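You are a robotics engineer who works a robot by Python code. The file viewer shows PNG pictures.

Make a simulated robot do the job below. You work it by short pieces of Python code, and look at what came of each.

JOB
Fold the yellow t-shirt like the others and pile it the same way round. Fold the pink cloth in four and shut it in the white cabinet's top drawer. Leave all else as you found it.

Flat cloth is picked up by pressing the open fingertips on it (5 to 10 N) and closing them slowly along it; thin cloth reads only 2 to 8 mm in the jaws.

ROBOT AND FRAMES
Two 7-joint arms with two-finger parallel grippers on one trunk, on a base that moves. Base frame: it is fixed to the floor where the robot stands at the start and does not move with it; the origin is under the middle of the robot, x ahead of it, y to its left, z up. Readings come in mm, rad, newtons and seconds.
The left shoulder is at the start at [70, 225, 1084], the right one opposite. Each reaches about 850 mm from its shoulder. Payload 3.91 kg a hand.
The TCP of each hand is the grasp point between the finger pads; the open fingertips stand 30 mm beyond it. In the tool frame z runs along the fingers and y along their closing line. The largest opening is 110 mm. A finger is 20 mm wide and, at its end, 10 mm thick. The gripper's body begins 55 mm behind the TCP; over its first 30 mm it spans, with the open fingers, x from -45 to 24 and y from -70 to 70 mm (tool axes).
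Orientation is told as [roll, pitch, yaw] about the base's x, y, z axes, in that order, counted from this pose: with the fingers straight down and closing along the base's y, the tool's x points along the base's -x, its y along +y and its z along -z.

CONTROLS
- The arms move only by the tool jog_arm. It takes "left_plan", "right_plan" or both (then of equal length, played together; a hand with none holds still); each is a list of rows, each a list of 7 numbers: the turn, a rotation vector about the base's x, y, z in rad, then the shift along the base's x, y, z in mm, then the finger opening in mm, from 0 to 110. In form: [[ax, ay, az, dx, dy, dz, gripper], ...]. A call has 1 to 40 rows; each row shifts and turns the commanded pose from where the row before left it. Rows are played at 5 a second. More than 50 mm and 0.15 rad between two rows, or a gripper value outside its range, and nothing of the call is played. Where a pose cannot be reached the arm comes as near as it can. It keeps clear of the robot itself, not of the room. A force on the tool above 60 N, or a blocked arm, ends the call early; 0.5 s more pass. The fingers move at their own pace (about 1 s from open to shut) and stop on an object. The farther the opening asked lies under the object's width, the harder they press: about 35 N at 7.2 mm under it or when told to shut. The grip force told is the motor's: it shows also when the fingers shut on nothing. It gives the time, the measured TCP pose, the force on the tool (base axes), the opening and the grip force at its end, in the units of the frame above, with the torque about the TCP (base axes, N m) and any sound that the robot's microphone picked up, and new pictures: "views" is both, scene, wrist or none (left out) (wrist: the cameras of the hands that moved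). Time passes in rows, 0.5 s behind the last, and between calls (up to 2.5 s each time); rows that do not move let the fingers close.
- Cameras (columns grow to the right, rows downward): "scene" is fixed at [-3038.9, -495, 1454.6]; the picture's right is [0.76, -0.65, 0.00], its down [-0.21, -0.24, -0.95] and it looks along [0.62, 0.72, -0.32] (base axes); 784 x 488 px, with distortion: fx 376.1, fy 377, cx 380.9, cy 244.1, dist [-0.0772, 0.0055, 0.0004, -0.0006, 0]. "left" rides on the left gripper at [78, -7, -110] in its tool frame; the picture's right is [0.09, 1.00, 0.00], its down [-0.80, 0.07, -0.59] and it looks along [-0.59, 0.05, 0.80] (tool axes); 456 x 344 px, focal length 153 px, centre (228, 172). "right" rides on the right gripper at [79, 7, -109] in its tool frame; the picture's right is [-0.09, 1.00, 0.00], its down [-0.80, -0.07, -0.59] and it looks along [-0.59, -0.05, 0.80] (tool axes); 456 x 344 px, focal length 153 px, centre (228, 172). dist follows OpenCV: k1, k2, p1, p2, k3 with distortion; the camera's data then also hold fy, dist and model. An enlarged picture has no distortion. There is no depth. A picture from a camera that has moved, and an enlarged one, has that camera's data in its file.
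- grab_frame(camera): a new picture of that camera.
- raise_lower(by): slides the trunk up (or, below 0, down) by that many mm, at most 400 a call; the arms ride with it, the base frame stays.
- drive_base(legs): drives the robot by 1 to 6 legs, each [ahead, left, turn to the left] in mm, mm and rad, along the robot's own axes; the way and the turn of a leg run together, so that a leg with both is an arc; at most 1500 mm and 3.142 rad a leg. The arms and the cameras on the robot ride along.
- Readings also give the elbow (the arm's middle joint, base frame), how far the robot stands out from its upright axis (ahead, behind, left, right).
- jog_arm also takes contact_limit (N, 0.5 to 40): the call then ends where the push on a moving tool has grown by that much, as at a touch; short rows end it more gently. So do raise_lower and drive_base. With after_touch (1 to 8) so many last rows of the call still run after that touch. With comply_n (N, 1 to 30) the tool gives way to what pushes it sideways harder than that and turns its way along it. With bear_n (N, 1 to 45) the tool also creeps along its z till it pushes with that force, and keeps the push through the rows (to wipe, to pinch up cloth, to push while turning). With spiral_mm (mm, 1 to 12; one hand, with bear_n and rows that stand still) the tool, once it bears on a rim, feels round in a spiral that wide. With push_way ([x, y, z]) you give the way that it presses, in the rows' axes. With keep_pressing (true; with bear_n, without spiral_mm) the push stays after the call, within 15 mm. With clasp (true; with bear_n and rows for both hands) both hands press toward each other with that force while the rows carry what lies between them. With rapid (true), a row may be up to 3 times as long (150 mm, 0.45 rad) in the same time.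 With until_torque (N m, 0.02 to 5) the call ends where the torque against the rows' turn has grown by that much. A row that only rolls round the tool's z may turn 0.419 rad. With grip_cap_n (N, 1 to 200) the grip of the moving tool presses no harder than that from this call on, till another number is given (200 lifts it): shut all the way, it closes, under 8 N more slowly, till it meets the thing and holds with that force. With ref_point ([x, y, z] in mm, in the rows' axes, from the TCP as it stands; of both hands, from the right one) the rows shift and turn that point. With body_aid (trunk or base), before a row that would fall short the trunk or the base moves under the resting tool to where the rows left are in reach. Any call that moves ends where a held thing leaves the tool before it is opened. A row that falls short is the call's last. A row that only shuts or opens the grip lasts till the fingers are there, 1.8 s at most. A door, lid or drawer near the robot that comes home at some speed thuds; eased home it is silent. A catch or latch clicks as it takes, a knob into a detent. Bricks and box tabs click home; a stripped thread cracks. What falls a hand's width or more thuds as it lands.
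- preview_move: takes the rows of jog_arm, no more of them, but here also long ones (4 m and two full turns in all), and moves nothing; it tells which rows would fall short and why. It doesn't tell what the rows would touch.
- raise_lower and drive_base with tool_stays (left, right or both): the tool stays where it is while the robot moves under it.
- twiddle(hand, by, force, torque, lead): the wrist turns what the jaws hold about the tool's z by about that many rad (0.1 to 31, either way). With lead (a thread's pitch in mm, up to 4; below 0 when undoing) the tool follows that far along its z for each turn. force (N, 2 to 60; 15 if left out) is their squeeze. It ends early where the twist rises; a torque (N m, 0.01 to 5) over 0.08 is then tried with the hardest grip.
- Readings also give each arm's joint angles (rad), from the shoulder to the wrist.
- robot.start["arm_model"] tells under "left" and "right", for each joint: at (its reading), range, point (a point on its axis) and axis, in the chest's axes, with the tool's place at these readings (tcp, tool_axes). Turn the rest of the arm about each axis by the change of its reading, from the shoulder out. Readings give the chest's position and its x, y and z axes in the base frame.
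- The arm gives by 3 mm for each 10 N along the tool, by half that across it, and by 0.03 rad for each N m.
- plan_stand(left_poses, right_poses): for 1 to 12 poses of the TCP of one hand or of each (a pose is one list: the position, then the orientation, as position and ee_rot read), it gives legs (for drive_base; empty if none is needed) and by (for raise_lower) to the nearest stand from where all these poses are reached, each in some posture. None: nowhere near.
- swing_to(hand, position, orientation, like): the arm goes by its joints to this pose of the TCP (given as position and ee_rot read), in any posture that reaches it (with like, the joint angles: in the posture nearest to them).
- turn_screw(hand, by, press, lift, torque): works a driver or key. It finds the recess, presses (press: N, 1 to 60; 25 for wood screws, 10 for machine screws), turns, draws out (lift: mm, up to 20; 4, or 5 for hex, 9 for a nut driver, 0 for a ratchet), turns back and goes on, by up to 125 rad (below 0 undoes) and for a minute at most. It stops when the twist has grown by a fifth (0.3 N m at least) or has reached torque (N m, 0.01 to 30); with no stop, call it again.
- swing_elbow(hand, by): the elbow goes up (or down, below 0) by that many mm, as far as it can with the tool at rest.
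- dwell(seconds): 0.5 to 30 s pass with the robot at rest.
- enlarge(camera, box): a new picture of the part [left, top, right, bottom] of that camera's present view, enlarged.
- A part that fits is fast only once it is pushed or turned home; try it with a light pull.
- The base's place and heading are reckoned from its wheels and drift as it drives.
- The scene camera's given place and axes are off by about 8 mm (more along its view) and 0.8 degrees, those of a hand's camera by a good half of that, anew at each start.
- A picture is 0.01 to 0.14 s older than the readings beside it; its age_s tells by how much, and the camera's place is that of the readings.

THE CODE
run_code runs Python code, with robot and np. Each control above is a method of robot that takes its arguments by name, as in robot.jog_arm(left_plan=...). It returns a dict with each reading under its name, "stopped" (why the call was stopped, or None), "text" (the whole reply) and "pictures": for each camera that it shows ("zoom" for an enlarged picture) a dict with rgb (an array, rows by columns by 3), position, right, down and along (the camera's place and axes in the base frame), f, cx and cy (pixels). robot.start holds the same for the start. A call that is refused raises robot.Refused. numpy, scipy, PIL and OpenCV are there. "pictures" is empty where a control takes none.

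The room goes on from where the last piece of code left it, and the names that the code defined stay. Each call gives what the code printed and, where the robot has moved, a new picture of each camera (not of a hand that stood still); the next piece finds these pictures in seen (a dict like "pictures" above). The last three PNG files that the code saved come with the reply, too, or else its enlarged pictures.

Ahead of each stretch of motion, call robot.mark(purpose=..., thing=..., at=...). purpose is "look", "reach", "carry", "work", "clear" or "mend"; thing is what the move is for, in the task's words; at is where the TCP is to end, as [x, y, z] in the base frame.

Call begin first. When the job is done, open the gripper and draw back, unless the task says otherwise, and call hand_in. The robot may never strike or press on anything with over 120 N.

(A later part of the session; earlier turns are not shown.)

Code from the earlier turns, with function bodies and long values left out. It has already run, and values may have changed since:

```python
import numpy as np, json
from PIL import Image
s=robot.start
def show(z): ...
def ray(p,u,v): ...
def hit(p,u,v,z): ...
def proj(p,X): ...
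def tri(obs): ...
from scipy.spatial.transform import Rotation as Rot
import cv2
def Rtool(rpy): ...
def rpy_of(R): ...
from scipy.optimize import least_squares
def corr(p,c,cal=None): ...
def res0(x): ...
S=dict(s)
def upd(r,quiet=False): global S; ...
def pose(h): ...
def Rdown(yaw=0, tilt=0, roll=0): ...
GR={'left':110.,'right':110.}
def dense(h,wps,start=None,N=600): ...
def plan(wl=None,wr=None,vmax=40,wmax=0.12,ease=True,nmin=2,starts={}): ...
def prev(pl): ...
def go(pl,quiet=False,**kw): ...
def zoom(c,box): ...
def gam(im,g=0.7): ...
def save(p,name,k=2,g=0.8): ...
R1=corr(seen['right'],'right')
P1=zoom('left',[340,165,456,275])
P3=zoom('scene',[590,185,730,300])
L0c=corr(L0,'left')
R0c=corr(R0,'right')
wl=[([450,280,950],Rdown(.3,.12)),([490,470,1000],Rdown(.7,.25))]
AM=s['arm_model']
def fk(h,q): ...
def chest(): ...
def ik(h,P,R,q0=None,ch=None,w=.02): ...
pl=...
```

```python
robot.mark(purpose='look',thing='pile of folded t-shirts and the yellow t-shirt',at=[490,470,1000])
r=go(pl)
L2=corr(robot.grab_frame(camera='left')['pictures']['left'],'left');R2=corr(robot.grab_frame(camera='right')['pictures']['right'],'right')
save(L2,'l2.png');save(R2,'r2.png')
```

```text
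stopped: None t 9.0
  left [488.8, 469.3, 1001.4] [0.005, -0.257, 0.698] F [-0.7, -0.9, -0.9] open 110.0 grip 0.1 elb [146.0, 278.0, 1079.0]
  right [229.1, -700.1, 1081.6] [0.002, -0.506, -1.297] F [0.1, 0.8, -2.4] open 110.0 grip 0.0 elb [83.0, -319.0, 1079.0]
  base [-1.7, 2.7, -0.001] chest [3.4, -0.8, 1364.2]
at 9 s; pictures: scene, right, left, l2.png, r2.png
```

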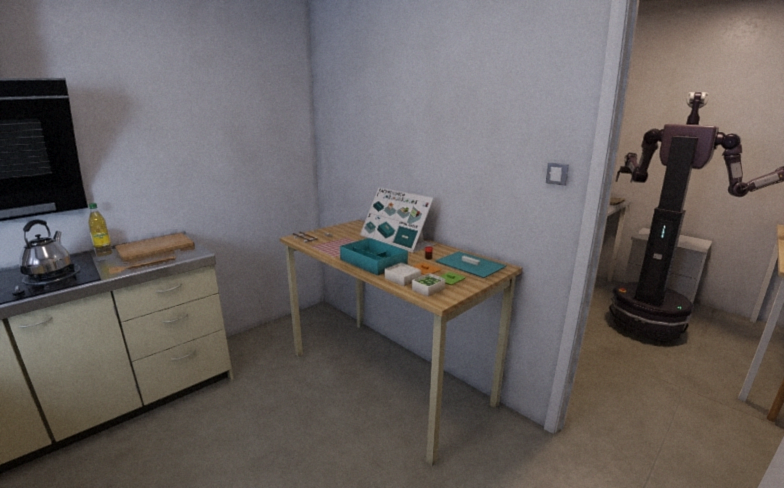

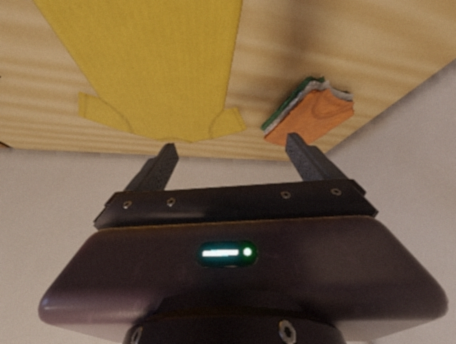

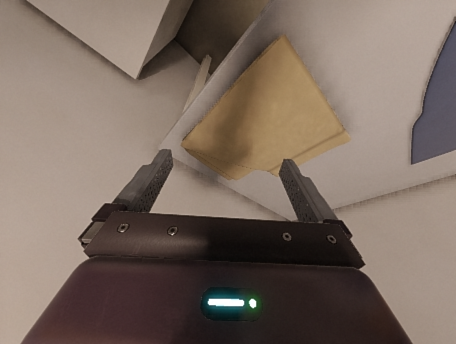

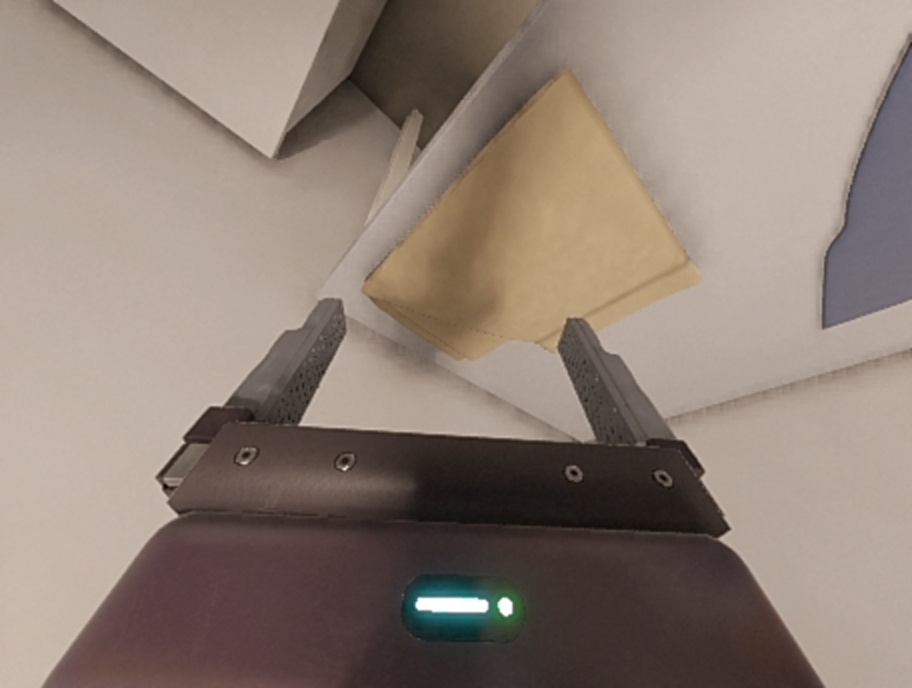

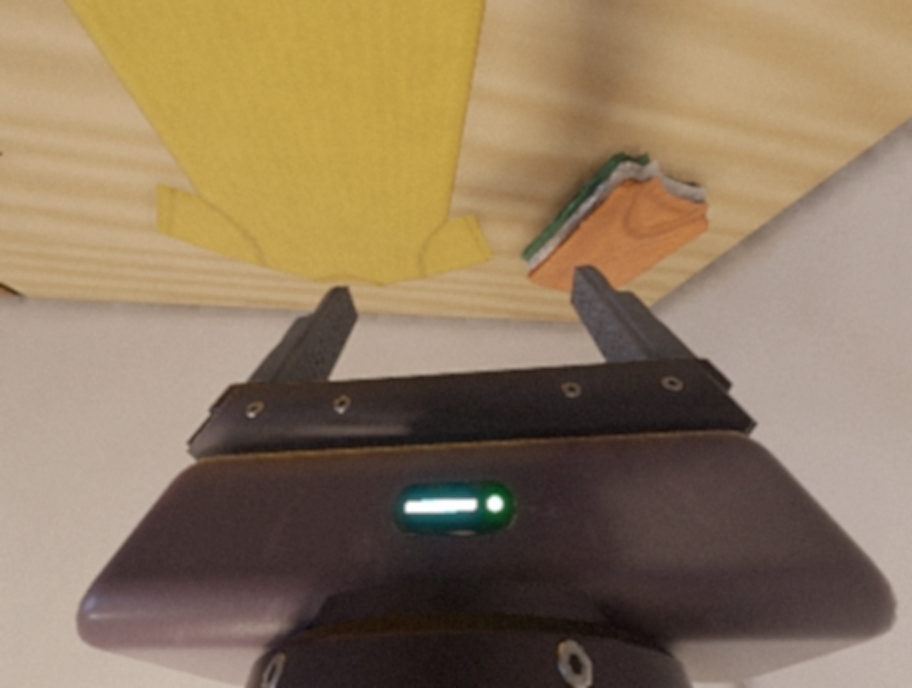

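```python
Q1=zoom('right',[250,65,365,150]);save(Q1,'q1.png')
Q2=zoom('left',[170,25,370,195]);save(Q2,'q2.png')
Q3=zoom('right',[60,20,260,170]);save(Q3,'q3.png')
```

```text
at 9 s; pictures: q1.png, q2.png, q3.png
```

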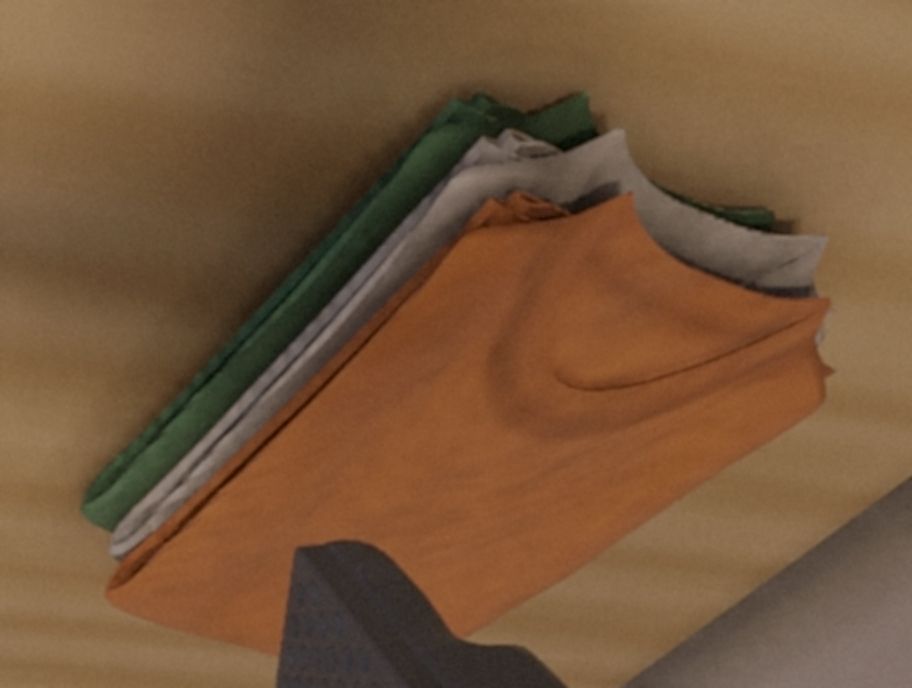

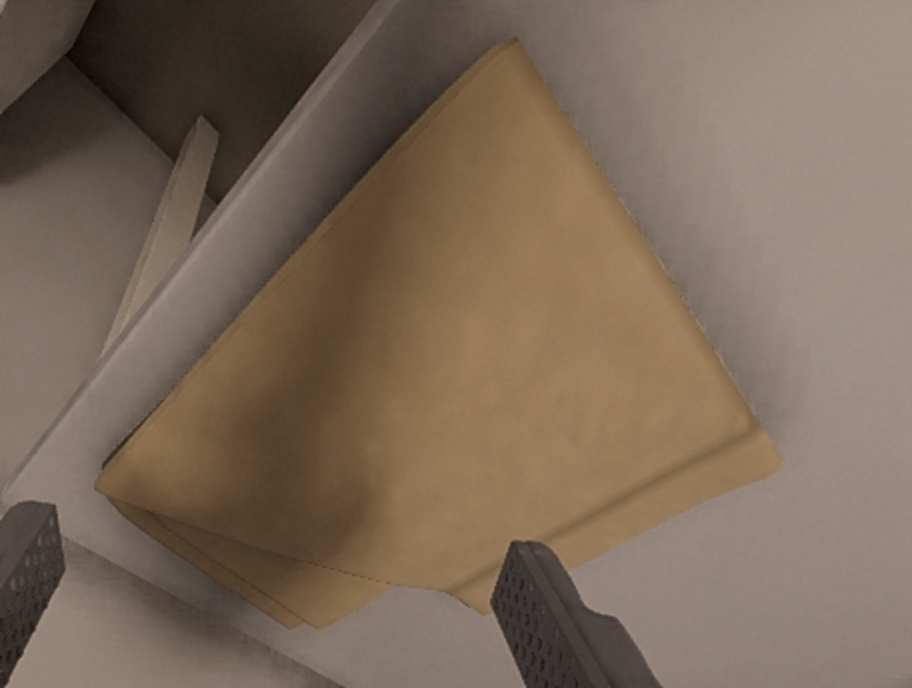

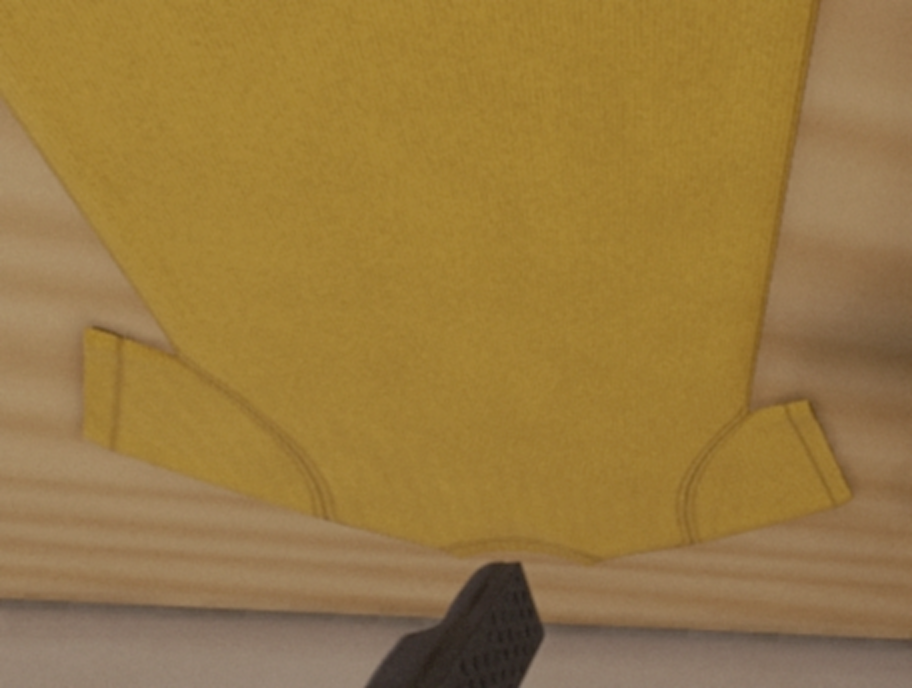

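```python
def ortho(ps,z,xr,yr,res=1.0,grid=100,g=.8):
    # view as the robot facing -y sees it: up = -y, left = +x
    xs=np.arange(xr[1],xr[0],-res);ys=np.arange(yr[0],yr[1],res)
    X,Y=np.meshgrid(xs,ys);Pw=np.stack([X,Y,np.full_like(X,z)],-1)
    out=np.zeros(X.shape+(3,),np.uint8)
    for p in (ps if isinstance(ps,list) else [ps]):
        uv=proj(p,Pw).astype(np.float32);dep=(Pw-p['position'])@p['along']
        H,W=p['rgb'].shape[:2]
        m=(dep>0)&(uv[...,0]>=0)&(uv[...,0]<W-1)&(uv[...,1]>=0)&(uv[...,1]<H-1)
        im=cv2.remap(p['rgb'],uv[...,0]-.5,uv[...,1]-.5,cv2.INTER_CUBIC,borderMode=cv2.BORDER_REPLICATE);out[m]=im[m]
    out=gam(out,g).copy()
    if grid:
        ov=out.copy()
        for x in np.arange(np.ceil(xr[0]/grid)*grid,xr[1],grid):
            u=int(round((xr[1]-x)/res));cv2.line(ov,(u,0),(u,out.shape[0]),(0,255,255),1);cv2.putText(out,str(int(x)),(u+2,12),0,.4,(0,0,255),1);cv2.putText(ov,str(int(x)),(u+2,12),0,.4,(0,0,255),1)
        for y in np.arange(np.ceil(yr[0]/grid)*grid,yr[1],grid):
            v=int(round((y-yr[0])/res));cv2.line(ov,(0,v),(out.shape[1],v),(0,255,255),1);cv2.putText(out,str(int(y)),(2,v-2),0,.4,(0,0,255),1);cv2.putText(ov,str(int(y)),(2,v-2),0,.4,(0,0,255),1)
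        out=cv2.addWeighted(out,.7,ov,.3,0)
    return out
Q4=zoom('right',[0,0,228,172]);Q5=zoom('right',[228,0,456,172])
Image.fromarray(ortho([R2,Q4,Q5,Q1],790,(-500,900),(-1400,-500),1.4)).save('o1.png')
save(R1,'r1.png')
np.set_printoptions(precision=1,suppress=True,linewidth=160)
# scene camera against known cabinet corners
print(proj(P3,[354.8,304.6,560]),proj(P3,[366,-211.4,560]))
print([hit(R2,u,v,0) for u,v in((340,150),(456,60))])
```

```text
[256.9 230.9] [599.  297.5]
[array([ 2230.6, -2120.9,     0. ]), array([2040.5, -918. ,    0. ])]
at 9 s; pictures: o1.png, r1.png
```

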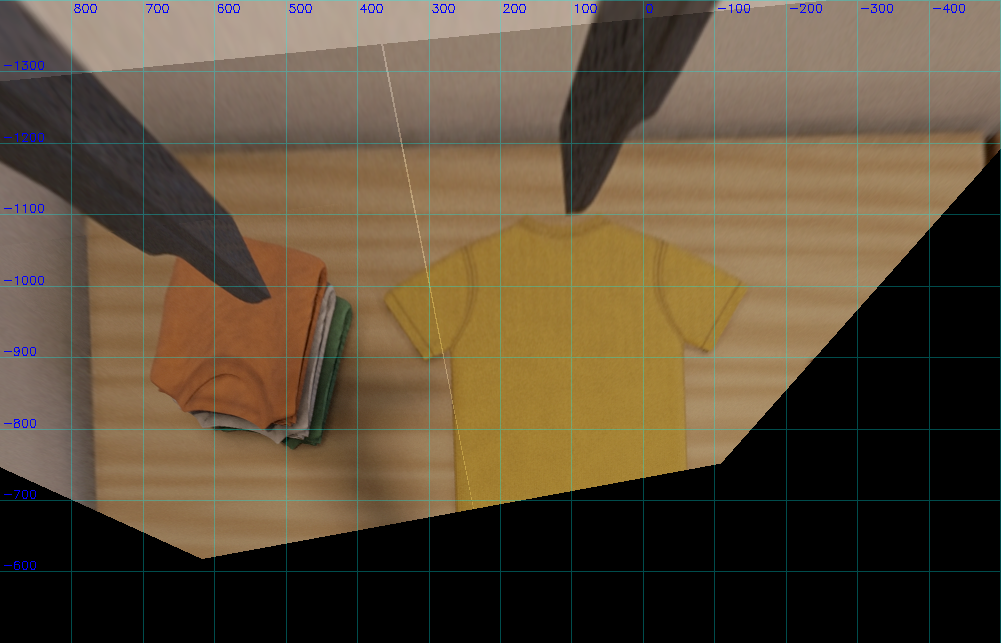

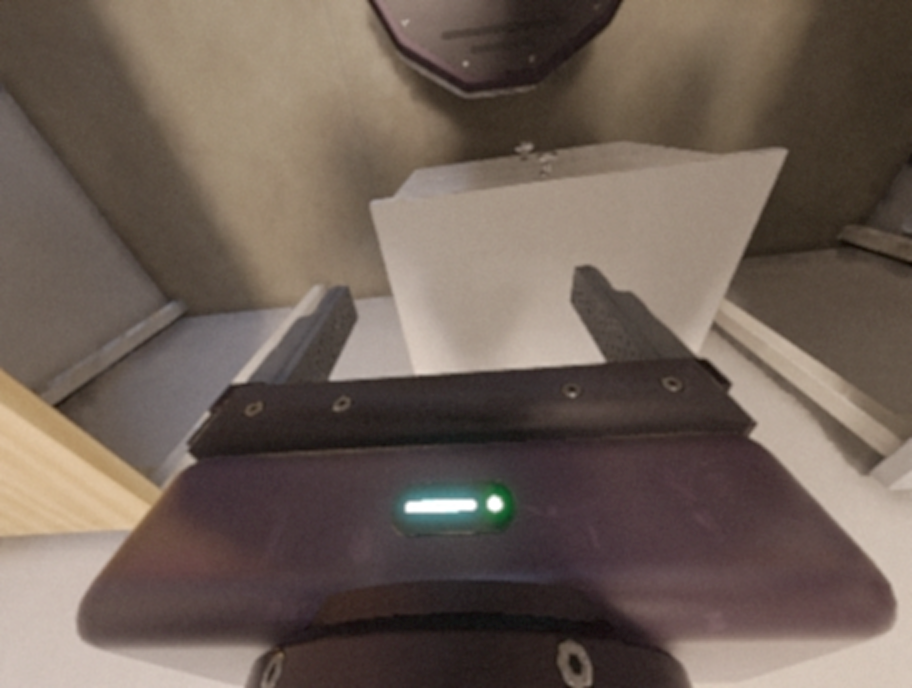

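```python
wl=[([450,400,1000],Rdown(.3,.35))]
wr=[([340,-400,980],Rdown(-.65,.3)),([345,-110,925],Rdown(0,.06))]
pl=plan([([470,435,1000],Rdown(.5,.3))]+wl,wr,vmax=45,wmax=.13);prev(pl)
# outline of the base from the first pictures
for zz in (250,280,310):
    print(zz,[hit(L0c,u,v,zz) for u,v in((195,59),(140,50),(232,40),(262,0),(75,0))], tri([(L0c,195,58),(R0c,236,44)]))
print(robot.preview_move(**pl).keys())
```

```text
16 rows: every row is in reach
250 [array([257.2,  75.2, 250. ]), array([252. , -54.3, 250. ]), array([213.9, 161.2, 250. ]), array([146., 216., 250.]), array([ 181.5, -168.1,  250. ])] (array([ 245.7,  -37.5, -363.7]), [16.1, 16.1])
280 [array([256.8,  80.5, 280. ]), array([251.9, -40.6, 280. ]), array([216.3, 161. , 280. ]), array([152.8, 212.1, 280. ]), array([ 186. , -147.1,  280. ])] (array([ 245.7,  -37.5, -363.7]), [16.1, 16.1])
310 [array([256.4,  85.8, 310. ]), array([251.8, -26.9, 310. ]), array([218.7, 160.7, 310. ]), array([159.6, 208.3, 310. ]), array([ 190.5, -126. ,  310. ])] (array([ 245.7,  -37.5, -363.7]), [16.1, 16.1])
dict_keys(['stopped', 'text', 'every row is in reach', 'pictures'])
at 9 s; pictures: scene
```

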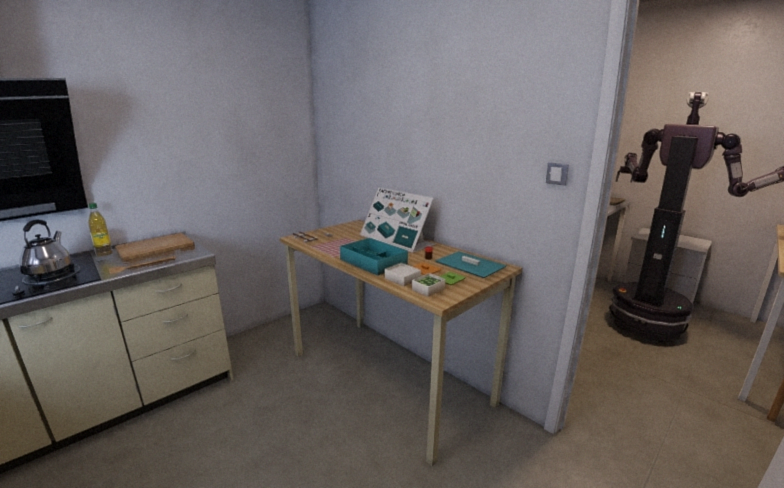

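```python
def leg_to(fr,to):
    x,y,h=fr;X,Y,Hh=to;th=Hh-h
    d=np.array([[np.cos(h),np.sin(h)],[-np.sin(h),np.cos(h)]])@np.array([X-x,Y-y])
    if abs(th)>1e-4:
        V=np.array([[np.sin(th),-(1-np.cos(th))],[1-np.cos(th),np.sin(th)]])/th;d=np.linalg.solve(V,d)
    return [round(float(d[0]),1),round(float(d[1]),1),round(float(th),4)]
robot.mark(purpose='reach',thing='yellow t-shirt',at=[-15,-735,925])
r=go(pl)
b=S['robot x, y, heading']
legs=[leg_to(b,(10,-120,-np.pi/2)),leg_to((10,-120,-np.pi/2),(95,-390,-np.pi/2))];print(legs)
r=upd(robot.drive_base(legs=legs))
def grab(c): return corr(robot.grab_frame(camera=c)['pictures'][c],c)
L3=grab('left');R3=grab('right');save(L3,'l3.png');save(R3,'r3.png')
```

```text
stopped: None t 13.3
  left [450.5, 400.2, 999.1] [-0.009, -0.342, 0.305] F [-0.9, 0.6, -1.4] open 110.0 grip 0.0 elb [103.0, 198.0, 1067.0]
  right [344.8, -109.8, 924.1] [-0.004, -0.058, 0.0] F [0.4, -0.6, -0.8] open 110.0 grip 0.0 elb [11.0, -269.0, 1073.0]
  base [-1.7, 2.7, -0.001] chest [3.2, 0.8, 1364.2]
[[105.6, -87.1, -1.5698], [270.0, 85.0, 0.0]]
stopped: None t 19.9
  left [473.1, -854.3, 999.1] [-0.003, -0.347, -1.309] F [-0.5, 2.2, -1.4] open 110.0 grip 0.1 elb [286.0, -497.0, 1066.0]
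  right [-32.9, -728.1, 924.2] [-0.004, -0.058, -1.611] F [-0.2, 0.1, -1.1] open 110.0 grip 0.1 elb [-178.0, -387.0, 1073.0]
  base [87.7, -388.4, -1.612] chest [92.1, -391.1, 1364.2]
at 20 s; pictures: scene, right, left, l3.png, r3.png
```

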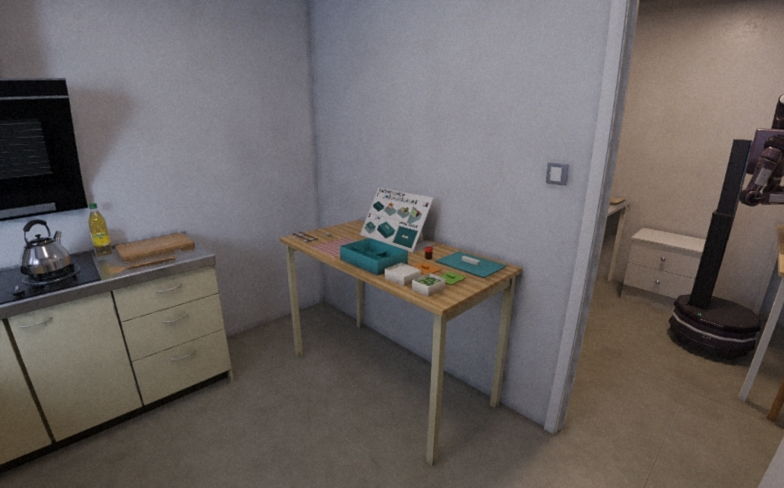

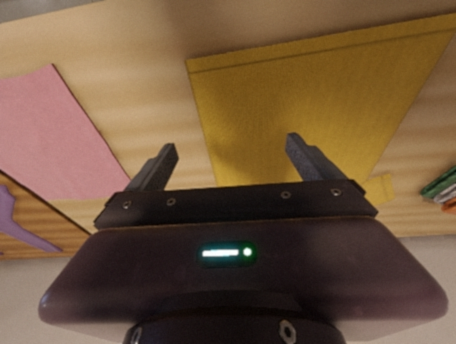

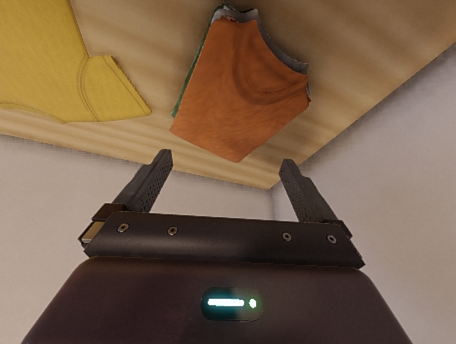

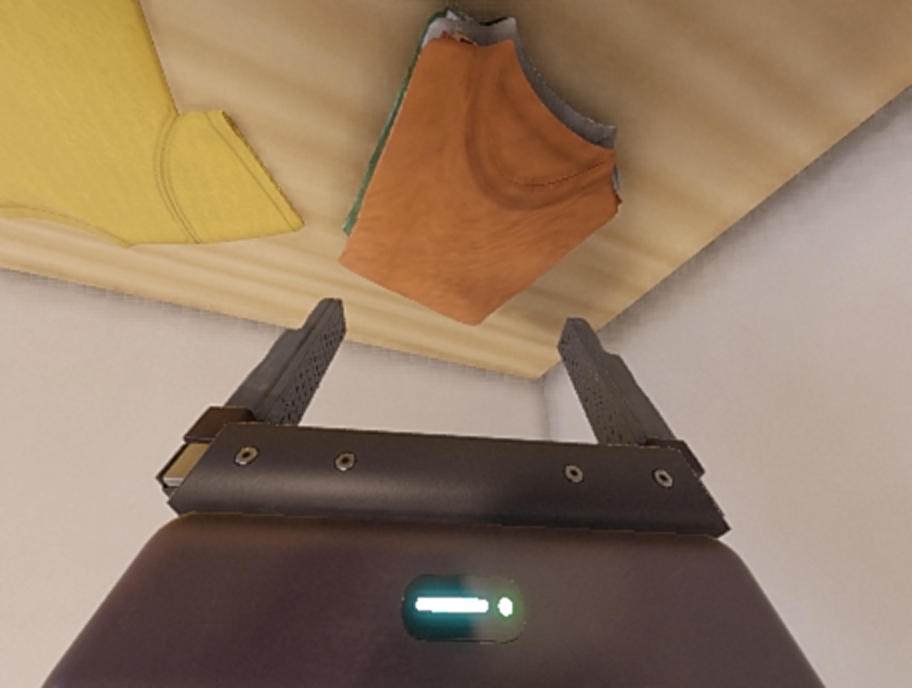

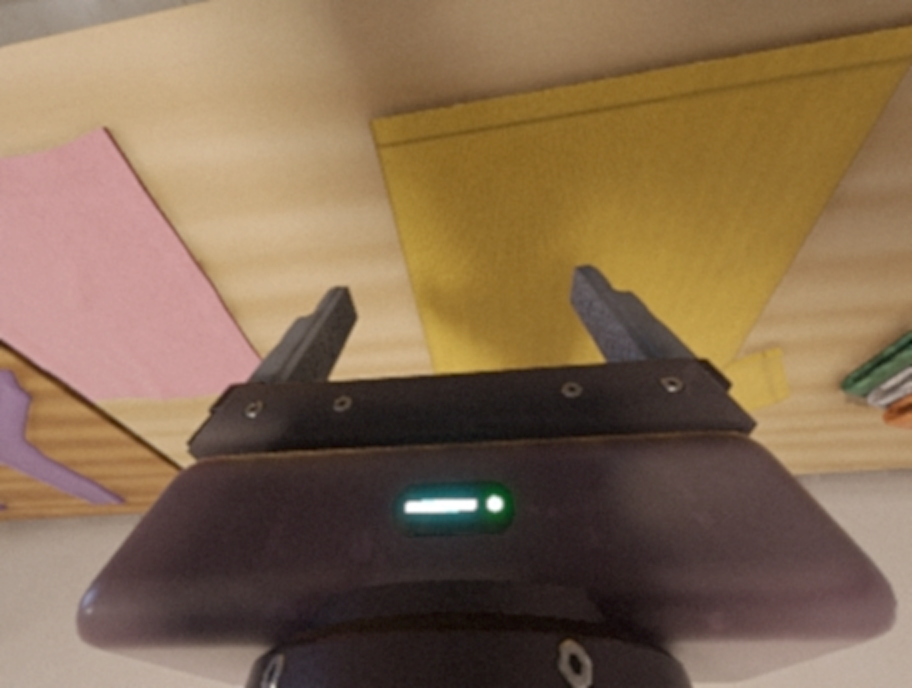

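```python
L3a=zoom('left',[0,0,190,143]);L3b=zoom('left',[150,0,380,172])
R3a=zoom('right',[170,0,456,215]);R3b=zoom('right',[0,40,228,230]);R3c=zoom('right',[350,140,456,225])
save(L3a,'a.png');save(R3c,'b.png');save(L3b,'c.png')
```

```text
at 20 s; pictures: a.png, b.png, c.png
```

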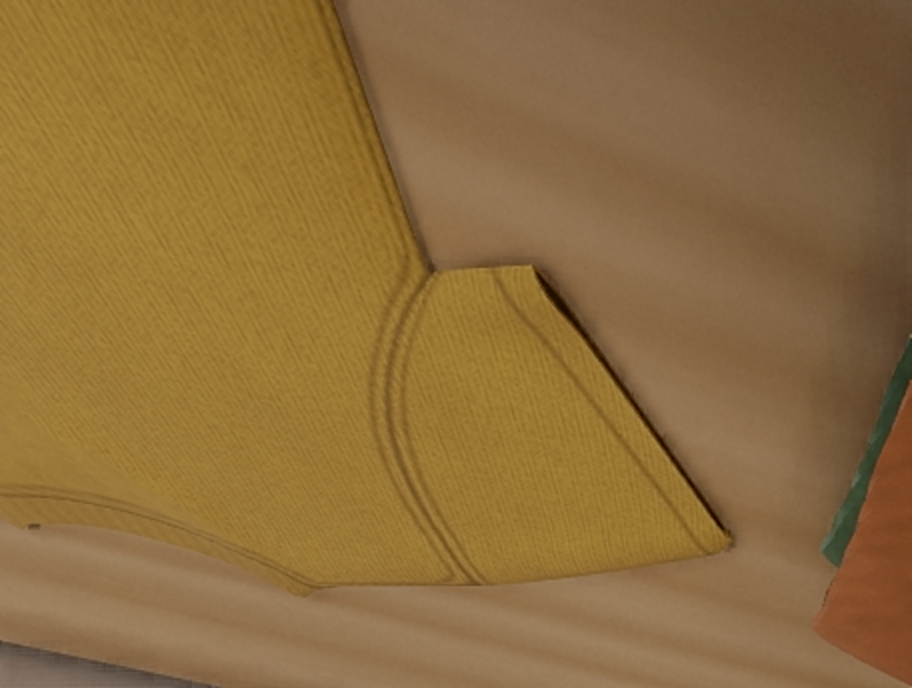

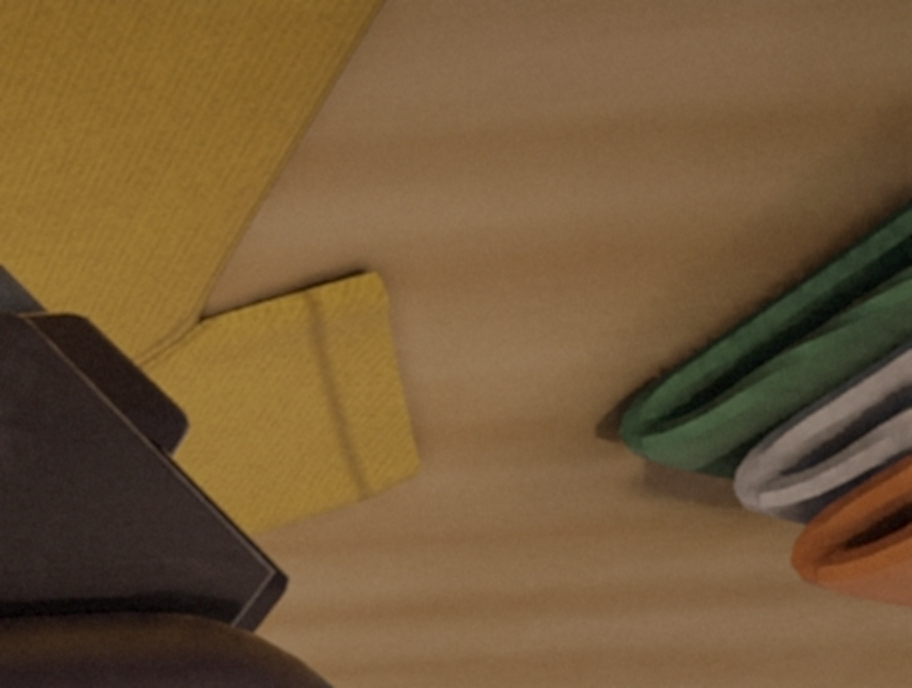

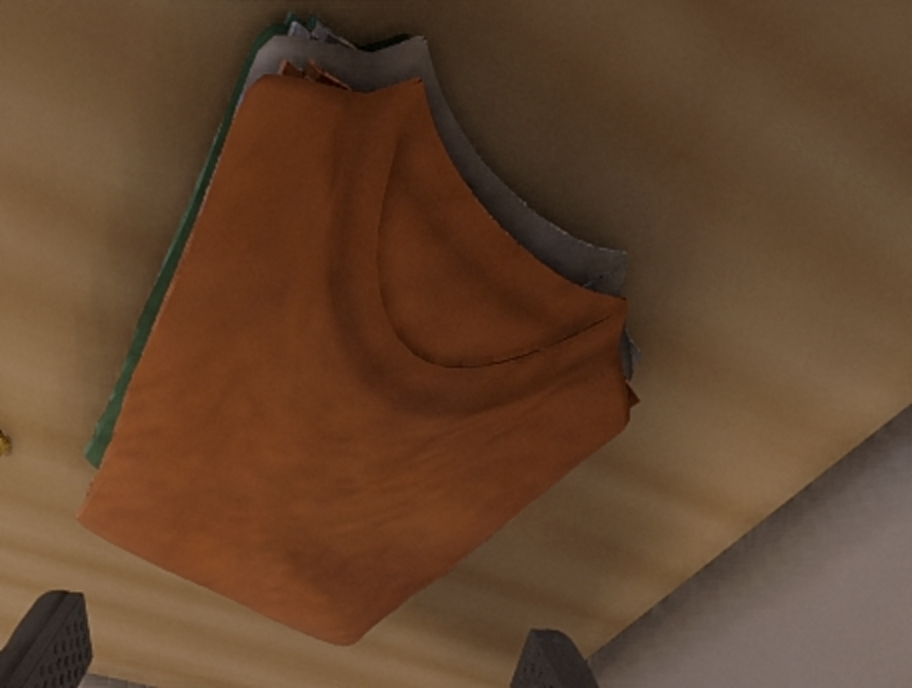

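```python
def T2(*obs): return tri([(p,u/2,v/2) for p,u,v in obs])
def H2(p,u,v,z): return hit(p,u/2,v/2,z)
print('armpit',T2((L3a,436,271),(R3c,201,319)))
print('cuff near',T2((L3a,533,266),(R3c,378,272)))
print('cuff far',T2((L3a,731,547),(R3c,418,472)))
print('orange far corner',T2((L3b,79,518),(R3c,800,575)))
print('green far corner',T2((L3b,86,458),(R3c,625,440)))
Image.fromarray(ortho([R3,R3a,R3b,L3a],785,(-550,450),(-1200,-520),1.0,grid=50)).save('o1.png')
Image.fromarray(ortho([L3,L3b],845,(350,750),(-1100,-700),.5,grid=50)).save('o2.png')
```

```text
armpit (array([ 253.4, -915.7,  785. ]), [0.2, 0.2])
cuff near (array([ 287.1, -899.9,  789. ]), [0.4, 0.4])
cuff far (array([ 343.7, -989.6,  788.8]), [1.6, 1.6])
orange far corner (array([ 390.4, -975.6,  838.5]), [0.0, 0.0])
green far corner (array([ 384.3, -972.5,  795.8]), [1.6, 1.6])
at 20 s; pictures: o1.png, o2.png
```

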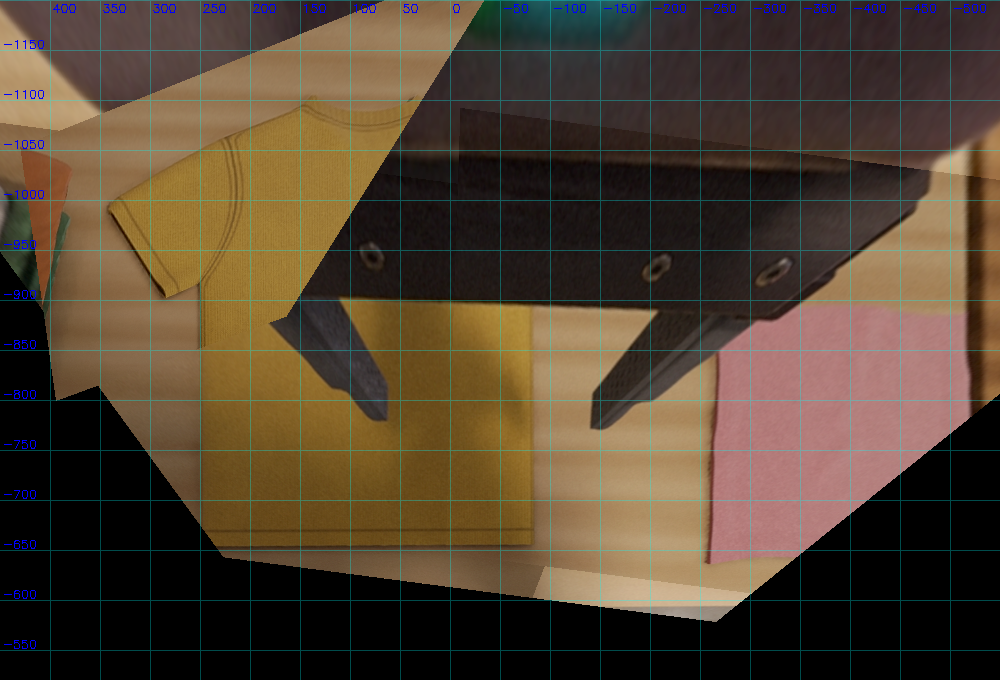

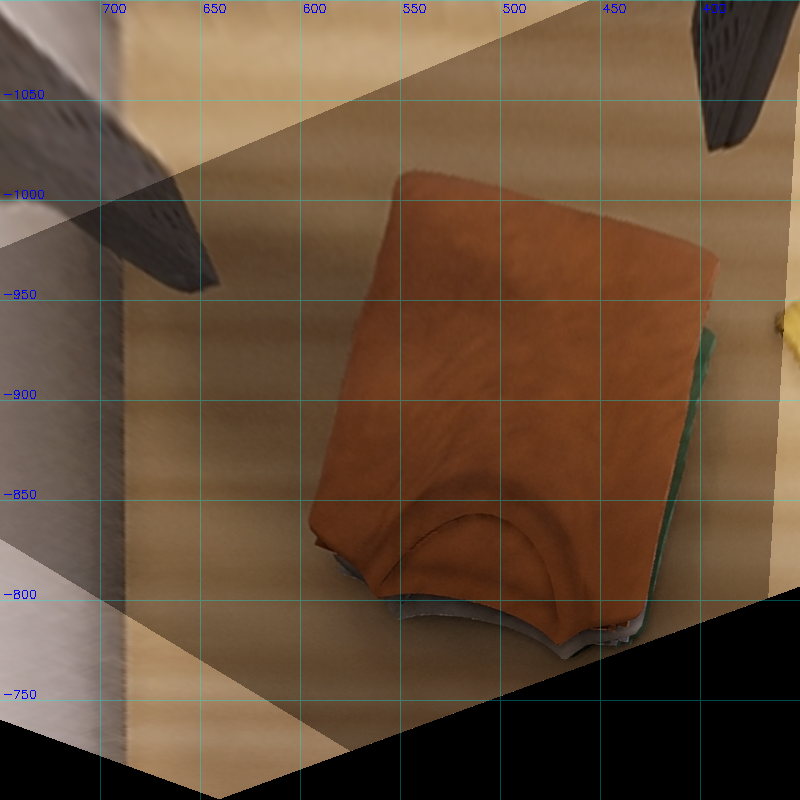

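```python
YD=-np.pi/2
def rows_abs(h,poses,start=None):
    p,R=pose(h) if start is None else start;out=[];g=GR[h]
    for w in poses:
        P=np.array(w[0],float);Rn=R if w[1] is None else w[1]
        if len(w)>2 and w[2] is not None: g=w[2]
        out.append([*Rot.from_matrix(Rn@R.T).as_rotvec().round(5).tolist(),*(P-p).round(2).tolist(),float(g)]);p,R=P,Rn
    return out
def tip(P,R,g=None): return (np.array(P,float)-30*R[:,2],R,g)   # pose from the fingertip place
def Rw(lean_x=0,tilt=0,yaw=0):
    # lean_x>0: wrist leans toward +x ; tilt>0: fingers point forward (-y)
    return Rot.from_euler('y',lean_x).as_matrix()@Rdown(YD+yaw,tilt)
def arc(a,b,h,u):
    a=np.array(a,float);b=np.array(b,float);th=np.pi*u
    P=a+(b-a)*(1-np.cos(th))/2;P[2]+=h*np.sin(th);return P
ZC=787
def side1(tl0,tl1,ll,lr,yr=0):
    Lp=[tip((340,-960,880),Rw(0,tl0)),tip((309,-987,ZC),Rw(0,tl0))]
    Rp=[tip((150,-690,860),Rw(0,0,yr)),tip((226,-670,ZC),Rw(0,0,yr))]
    for u in np.linspace(0,1,7)[1:]:
        Lp.append(tip(arc((295,-987,ZC),(55,-987,ZC+10),100,u),Rw(ll*u,tl0+(tl1-tl0)*u)))
        Rp.append(tip(arc((213,-670,ZC),(137,-670,ZC+14),32,u),Rw(lr*u,0,yr)))
    return dict(left_plan=rows_abs('left',Lp),right_plan=rows_abs('right',Rp))
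for a in ((0,0,0,0),(0,.3,0,-.5),(.1,.45,-.2,-.5),(0,.4,-.3,-.6)):
    print(a);prev(side1(*a))
print(H2(R3,371,123,ZC),H2(R3,912,27,ZC),H2(R3,912,60,ZC),H2(R3,735,365,ZC),H2(R3,433,365,ZC))
save(zoom('left',[100,45,165,125]),'a.png')
```

```text
(0, 0, 0, 0)
8 rows: left hand would fall short: row 8 (row 8: the arm would meet the robot's body; short by 35.0 mm and 0.0 rad; the last pose is in reach with the trunk moved by -200.0 mm; with body_aid the robot looks for a place from which the rows are in reach)
right hand would fall short: row 2 (row 2: the arm would meet the robot's body; short by 16.0 mm and 0.0 rad; another posture of the arm reaches the last pose; with body_aid the robot looks for a place from which the rows are in reach)
(0, 0.3, 0, -0.5)
8 rows: right hand would fall short: row 2 (row 2: the arm would meet the robot's body; short by 16.0 mm and 0.0 rad; another posture of the arm reaches the last pose; with body_aid the robot looks for a place from which the rows are in reach)
(0.1, 0.45, -0.2, -0.5)
8 rows: right hand would fall short: row 2 (row 2: the arm would meet the robot's body; short by 16.0 mm and 0.0 rad; another posture of the arm reaches the last pose; with body_aid the robot looks for a place from which the rows are in reach)
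(0, 0.4, -0.3, -0.6)
8 rows: left hand would fall short: row 8 (row 8: the arm would meet the robot's body; short by 9.0 mm and 0.017 rad; the last pose is in reach with the trunk moved by -100.0 mm; with body_aid the robot looks for a place from which the rows are in reach)
right hand would fall short: row 2 (row 2: the arm would meet the robot's body; short by 16.0 mm and 0.0 rad; another posture of the arm reaches the last pose; with body_aid the robot looks for a place from which the rows are in reach)
[ -81.5 -657.5  787. ] [ 234.  -654.7  787. ] [ 245.2 -669.9  787. ] [ 253.8 -923.   787. ] [ -80.3 -878.7  787. ]
at 20 s; pictures: scene, a.png
```

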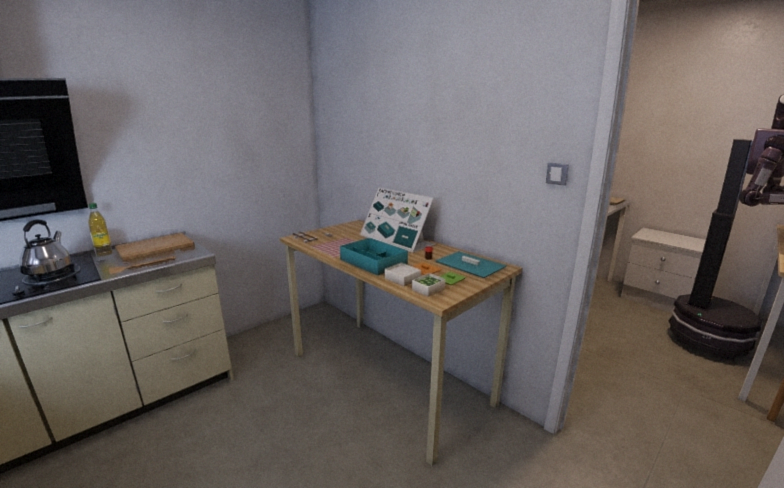

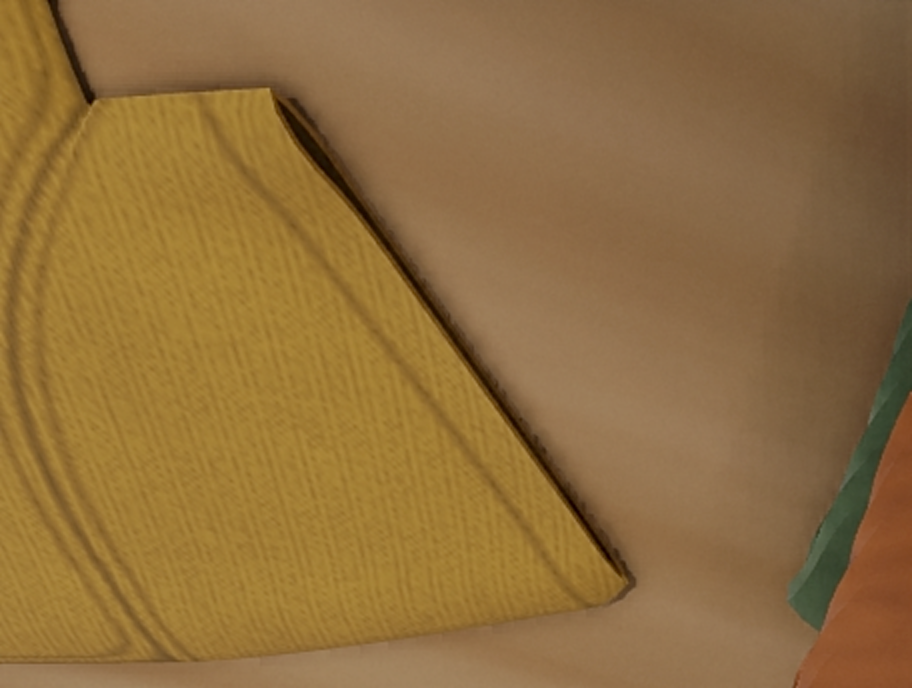

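```python
def t1(P,R,h='right',via=(150,-690,860)):
    r=robot.preview_move(**{h+'_plan':rows_abs(h,[tip(via,R),tip(P,R)])});print(P,r['text'][:260])
t1((226,-670,ZC),Rw())
t1((226,-690,ZC),Rw())
t1((226,-670,ZC),Rw(0,.15))
t1((226,-670,ZC),Rw(0,-.15))
t1((226,-670,ZC),Rw(-.1,0))
t1((226,-670,ZC),Rw(0,0,.4))
t1((238,-680,ZC),Rw(0,0,np.pi/2))
q,e,pts=ik('right',*tip((226,-670,ZC),Rw())[:2]);print(q,e,pts)
def P7(w): return [*np.round(w[0],1).tolist(),*np.round(rpy_of(w[1]),3).tolist()]
print(robot.plan_stand(left_poses=[P7(tip((309,-987,ZC),Rw())),P7(tip((55,-987,ZC+10),Rw(0,.3)))],right_poses=[P7(tip((226,-670,ZC),Rw())),P7(tip((137,-670,ZC+14),Rw(-.5)))])['text'])
```

```text
(226, -670, 787) right hand would fall short: row 2 (row 2: the arm would meet the robot's body; short by 16.0 mm and 0.0 rad; the last pose is in reach with the trunk moved by -50.0 mm; with body_aid the robot looks for a place from which the rows are in reach)
(226, -690, 787) right hand would fall short: row 2 (row 2: the arm would meet the robot's body; short by 26.0 mm and 0.0 rad; the last pose is in reach with the trunk moved by -50.0 mm; with body_aid the robot looks for a place from which the rows are in reach)
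(226, -670, 787) every row is in reach
(226, -670, 787) right hand would fall short: row 2 (row 2: the arm would meet the robot's body; short by 76.0 mm and 0.0 rad; the last pose is in reach with the trunk moved by -50.0 mm; with body_aid the robot looks for a place from which the rows are in reach)
(226, -670, 787) every row is in reach
(226, -670, 787) right hand would fall short: row 2 (row 2: the arm would meet the robot's body; short by 12.0 mm and 0.0 rad; the last pose is in reach with the trunk moved by -50.0 mm; with body_aid the robot looks for a place from which the rows are in reach)
(238, -680, 787) right hand would fall short: row 1, 2 (row 1: the arm would meet the robot's body; short by 109.0 mm and 0.925 rad; the last pose is in reach with the trunk moved by -100.0 mm; with body_aid the robot looks for a place from which the rows are in reach)
[ 0.  -0.2 -1.1  1.3  0.3 -1.4  0.7] 3.318912550652846e-05 [[ -65.8 -452.5 1364.4]
 [-135.7 -449.6 1364.5]
 [-120.4 -454.6 1275.9]
 [ -67.6 -476.2 1072.8]
 [ 175.5 -615.4 1016.9]
 [ 226.  -670.  1007. ]
 [ 226.  -670.   952. ]]
legs: [[150.0, 75.0, 0.0], [0.0, 0.0, -0.262]]
by: 0.0
at 20 s; pictures: scene
```

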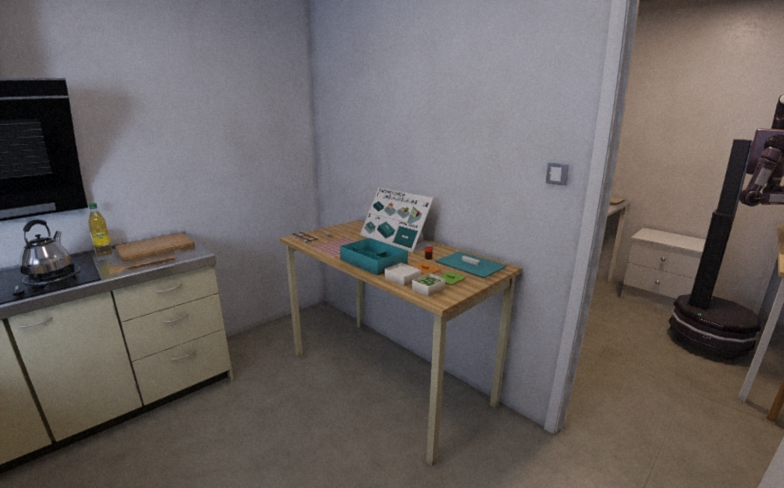

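```python
robot.mark(purpose='reach',thing='yellow t-shirt, sleeve and hem corner',at=[309,-987,817])
r=upd(robot.raise_lower(by=-60))
for a in ((0,0,0,-.5),(0,.2,0,-.6),(0,.35,-.2,-.6),(0,.4,-.35,-.6)):
    print(a);prev(side1(*a))
R4=grab('right');L4=grab('left')
```

```text
stopped: None t 21.2
  left [473.1, -853.9, 940.0] [-0.003, -0.347, -1.307] F [1.3, 0.2, -1.8] open 110.0 grip 0.0 elb [286.0, -497.0, 1007.0]
  right [-33.6, -728.1, 864.4] [-0.004, -0.058, -1.611] F [1.7, 0.5, -0.8] open 110.0 grip 0.0 elb [-178.0, -387.0, 1013.0]
  base [87.7, -388.4, -1.612] chest [91.8, -390.5, 1304.6]
(0, 0, 0, -0.5)
8 rows: left hand would fall short: row 1, 2 (row 1: the arm would meet the robot's body; short by 128.0 mm and 0.314 rad; the last pose is in reach with the trunk moved by -150.0 mm; with body_aid the robot looks for a place from which the rows are in reach)
(0, 0.2, 0, -0.6)
8 rows: left hand would fall short: row 1, 2 (row 1: the arm would meet the robot's body; short by 128.0 mm and 0.314 rad; another posture of the arm reaches the last pose; with body_aid the robot looks for a place from which the rows are in reach)
(0, 0.35, -0.2, -0.6)
8 rows: left hand would fall short: row 1, 2 (row 1: the arm would meet the robot's body; short by 128.0 mm and 0.314 rad; another posture of the arm reaches the last pose; with body_aid the robot looks for a place from which the rows are in reach)
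(0, 0.4, -0.35, -0.6)
8 rows: left hand would fall short: row 1, 2 (row 1: the arm would meet the robot's body; short by 128.0 mm and 0.314 rad; another posture of the arm reaches the last pose; with body_aid the robot looks for a place from which the rows are in reach)
at 21 s; pictures: scene, right, left
```

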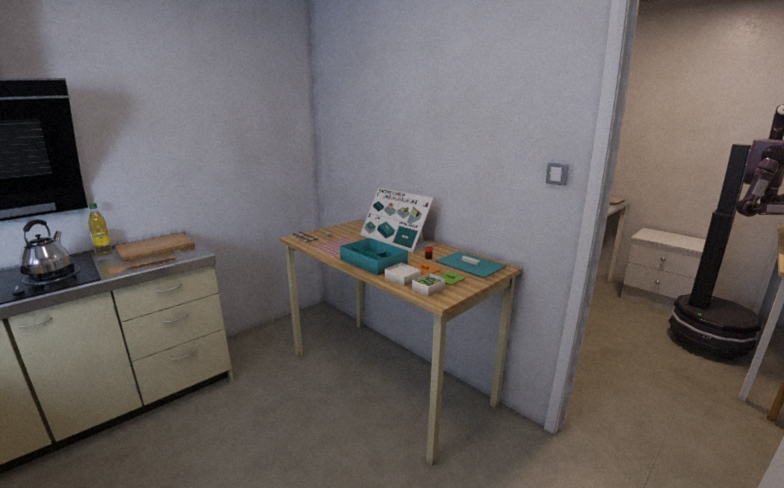

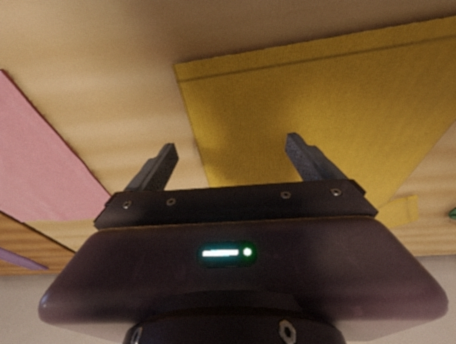

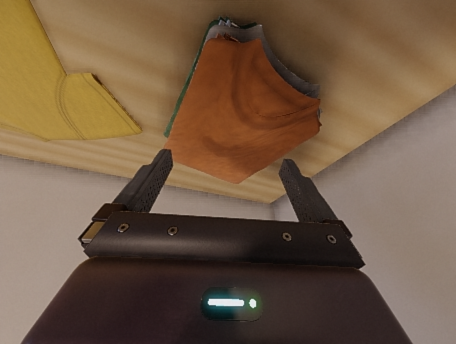

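```python
def side1(tl0,tl1,ll,lr,yr=0):
    Lp=[tip((385,-930,885),Rw(0,.3,.1)),tip((330,-975,840),Rw(0,.17)),tip((309,-987,ZC+12),Rw(0,tl0)),tip((309,-987,ZC),Rw(0,tl0))]
    Rp=[tip((80,-700,830),Rw(0,0.03,yr)),tip((190,-678,818),Rw(0,0,yr)),tip((226,-670,ZC+12),Rw(0,0,yr)),tip((226,-670,ZC),Rw(0,0,yr))]
    for u in np.linspace(0,1,9)[1:]:
        Lp.append(tip(arc((295,-987,ZC),(55,-987,ZC+10),100,u),Rw(ll*u,tl0+(tl1-tl0)*min(1,u*1.6))))
        Rp.append(tip(arc((213,-670,ZC),(137,-670,ZC+14),32,u),Rw(lr*u,0,yr)))
    return dict(left_plan=rows_abs('left',Lp),right_plan=rows_abs('right',Rp))
for a in ((0,.2,0,-.6),(0.05,.35,-.2,-.6),(0.1,.4,-.35,-.6)):
    print(a);prev(side1(*a))
```

```text
(0, 0.2, 0, -0.6)
12 rows: right hand would fall short: row 4, 9, 10, 11, 12 (row 4: the arm would meet the robot's body; short by 13.0 mm and 0.0 rad; another posture of the arm reaches the last pose; with body_aid the robot looks for a place from which the rows are in reach)
(0.05, 0.35, -0.2, -0.6)
12 rows: right hand would fall short: row 4, 9, 10, 11, 12 (row 4: the arm would meet the robot's body; short by 13.0 mm and 0.0 rad; another posture of the arm reaches the last pose; with body_aid the robot looks for a place from which the rows are in reach)
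(0.1, 0.4, -0.35, -0.6)
12 rows: right hand would fall short: row 4, 9, 10, 11, 12 (row 4: the arm would meet the robot's body; short by 13.0 mm and 0.0 rad; another posture of the arm reaches the last pose; with body_aid the robot looks for a place from which the rows are in reach)
at 21 s; pictures: scene
```

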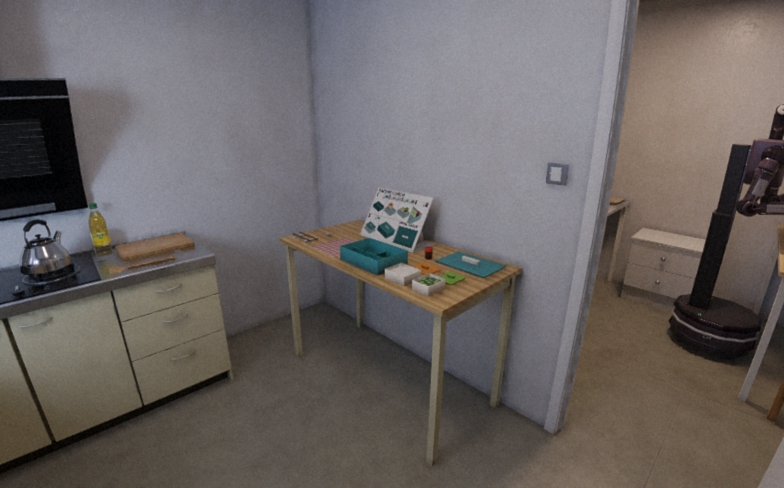

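```python
pl=side1(0,.2,0,-.6)
print(robot.preview_move(right_plan=pl['right_plan'])['text'])
np.set_printoptions(precision=2,suppress=True,linewidth=160)
for h,w in (('left',tip((309,-987,ZC),Rw())),('left',tip((55,-987,ZC+10),Rw(0,.3))),('right',tip((226,-670,ZC),Rw())),('right',tip((137,-670,ZC+14),Rw(-.6)))):
    q,e,pts=ik(h,w[0],w[1]);print(h,q,round(e,3),pts[3].round(),pts[4].round(),pts[5].round())
for a in ((0,.2,0,-.3,0),(0,.2,0,-.5,.2),(0,.2,0,-.5,-.2),(0,.2,0,0,0)):
    print(a);prev(side1(*a))
```

```text
right hand would fall short: row 4, 9, 10, 11, 12 (row 4: the arm would meet the robot's body; short by 13.0 mm and 0.0 rad; another posture of the arm reaches the last pose; with body_aid the robot looks for a place from which the rows are in reach)
left [ 0.5   0.04  0.04  1.   -0.19 -1.5   0.18] 0.0 [ 319. -630. 1052.] [ 322. -913. 1012.] [ 309. -987. 1007.]
left [ 0.49 -0.18 -0.55  0.97  0.19 -1.24  0.43] 0.0 [ 242. -619. 1055.] [  85. -853. 1012.] [  55. -922. 1007.]
right [ 0.08 -0.13 -1.11  1.46  0.25 -1.62  0.82] 0.0 [ -80. -483. 1011.] [ 171. -619. 1004.] [ 226. -670. 1007.]
right [-0.45 -0.4  -0.    1.81 -1.12 -1.32  0.9 ] 0.0 [ -15. -352. 1047.] [ -45. -625.  966.] [  13. -670.  983.]
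(0, 0.2, 0, -0.3, 0)
12 rows: right hand would fall short: row 4 (row 4: the arm would meet the robot's body; short by 13.0 mm and 0.0 rad; another posture of the arm reaches the last pose; with body_aid the robot looks for a place from which the rows are in reach)
(0, 0.2, 0, -0.5, 0.2)
12 rows: right hand would fall short: row 4, 10, 11, 12 (row 4: the arm would meet the robot's body; short by 13.0 mm and 0.0 rad; another posture of the arm reaches the last pose; with body_aid the robot looks for a place from which the rows are in reach)
(0, 0.2, 0, -0.5, -0.2)
12 rows: right hand would fall short: row 3, 4, 10, 11, 12 (row 3: the arm would meet the robot's body; short by 4.0 mm and 0.0 rad; another posture of the arm reaches the last pose; with body_aid the robot looks for a place from which the rows are in reach)
(0, 0.2, 0, 0, 0)
12 rows: right hand would fall short: row 4 (row 4: the arm would meet the robot's body; short by 13.0 mm and 0.0 rad; another posture of the arm reaches the last pose; with body_aid the robot looks for a place from which the rows are in reach)
at 21 s; pictures: scene
```

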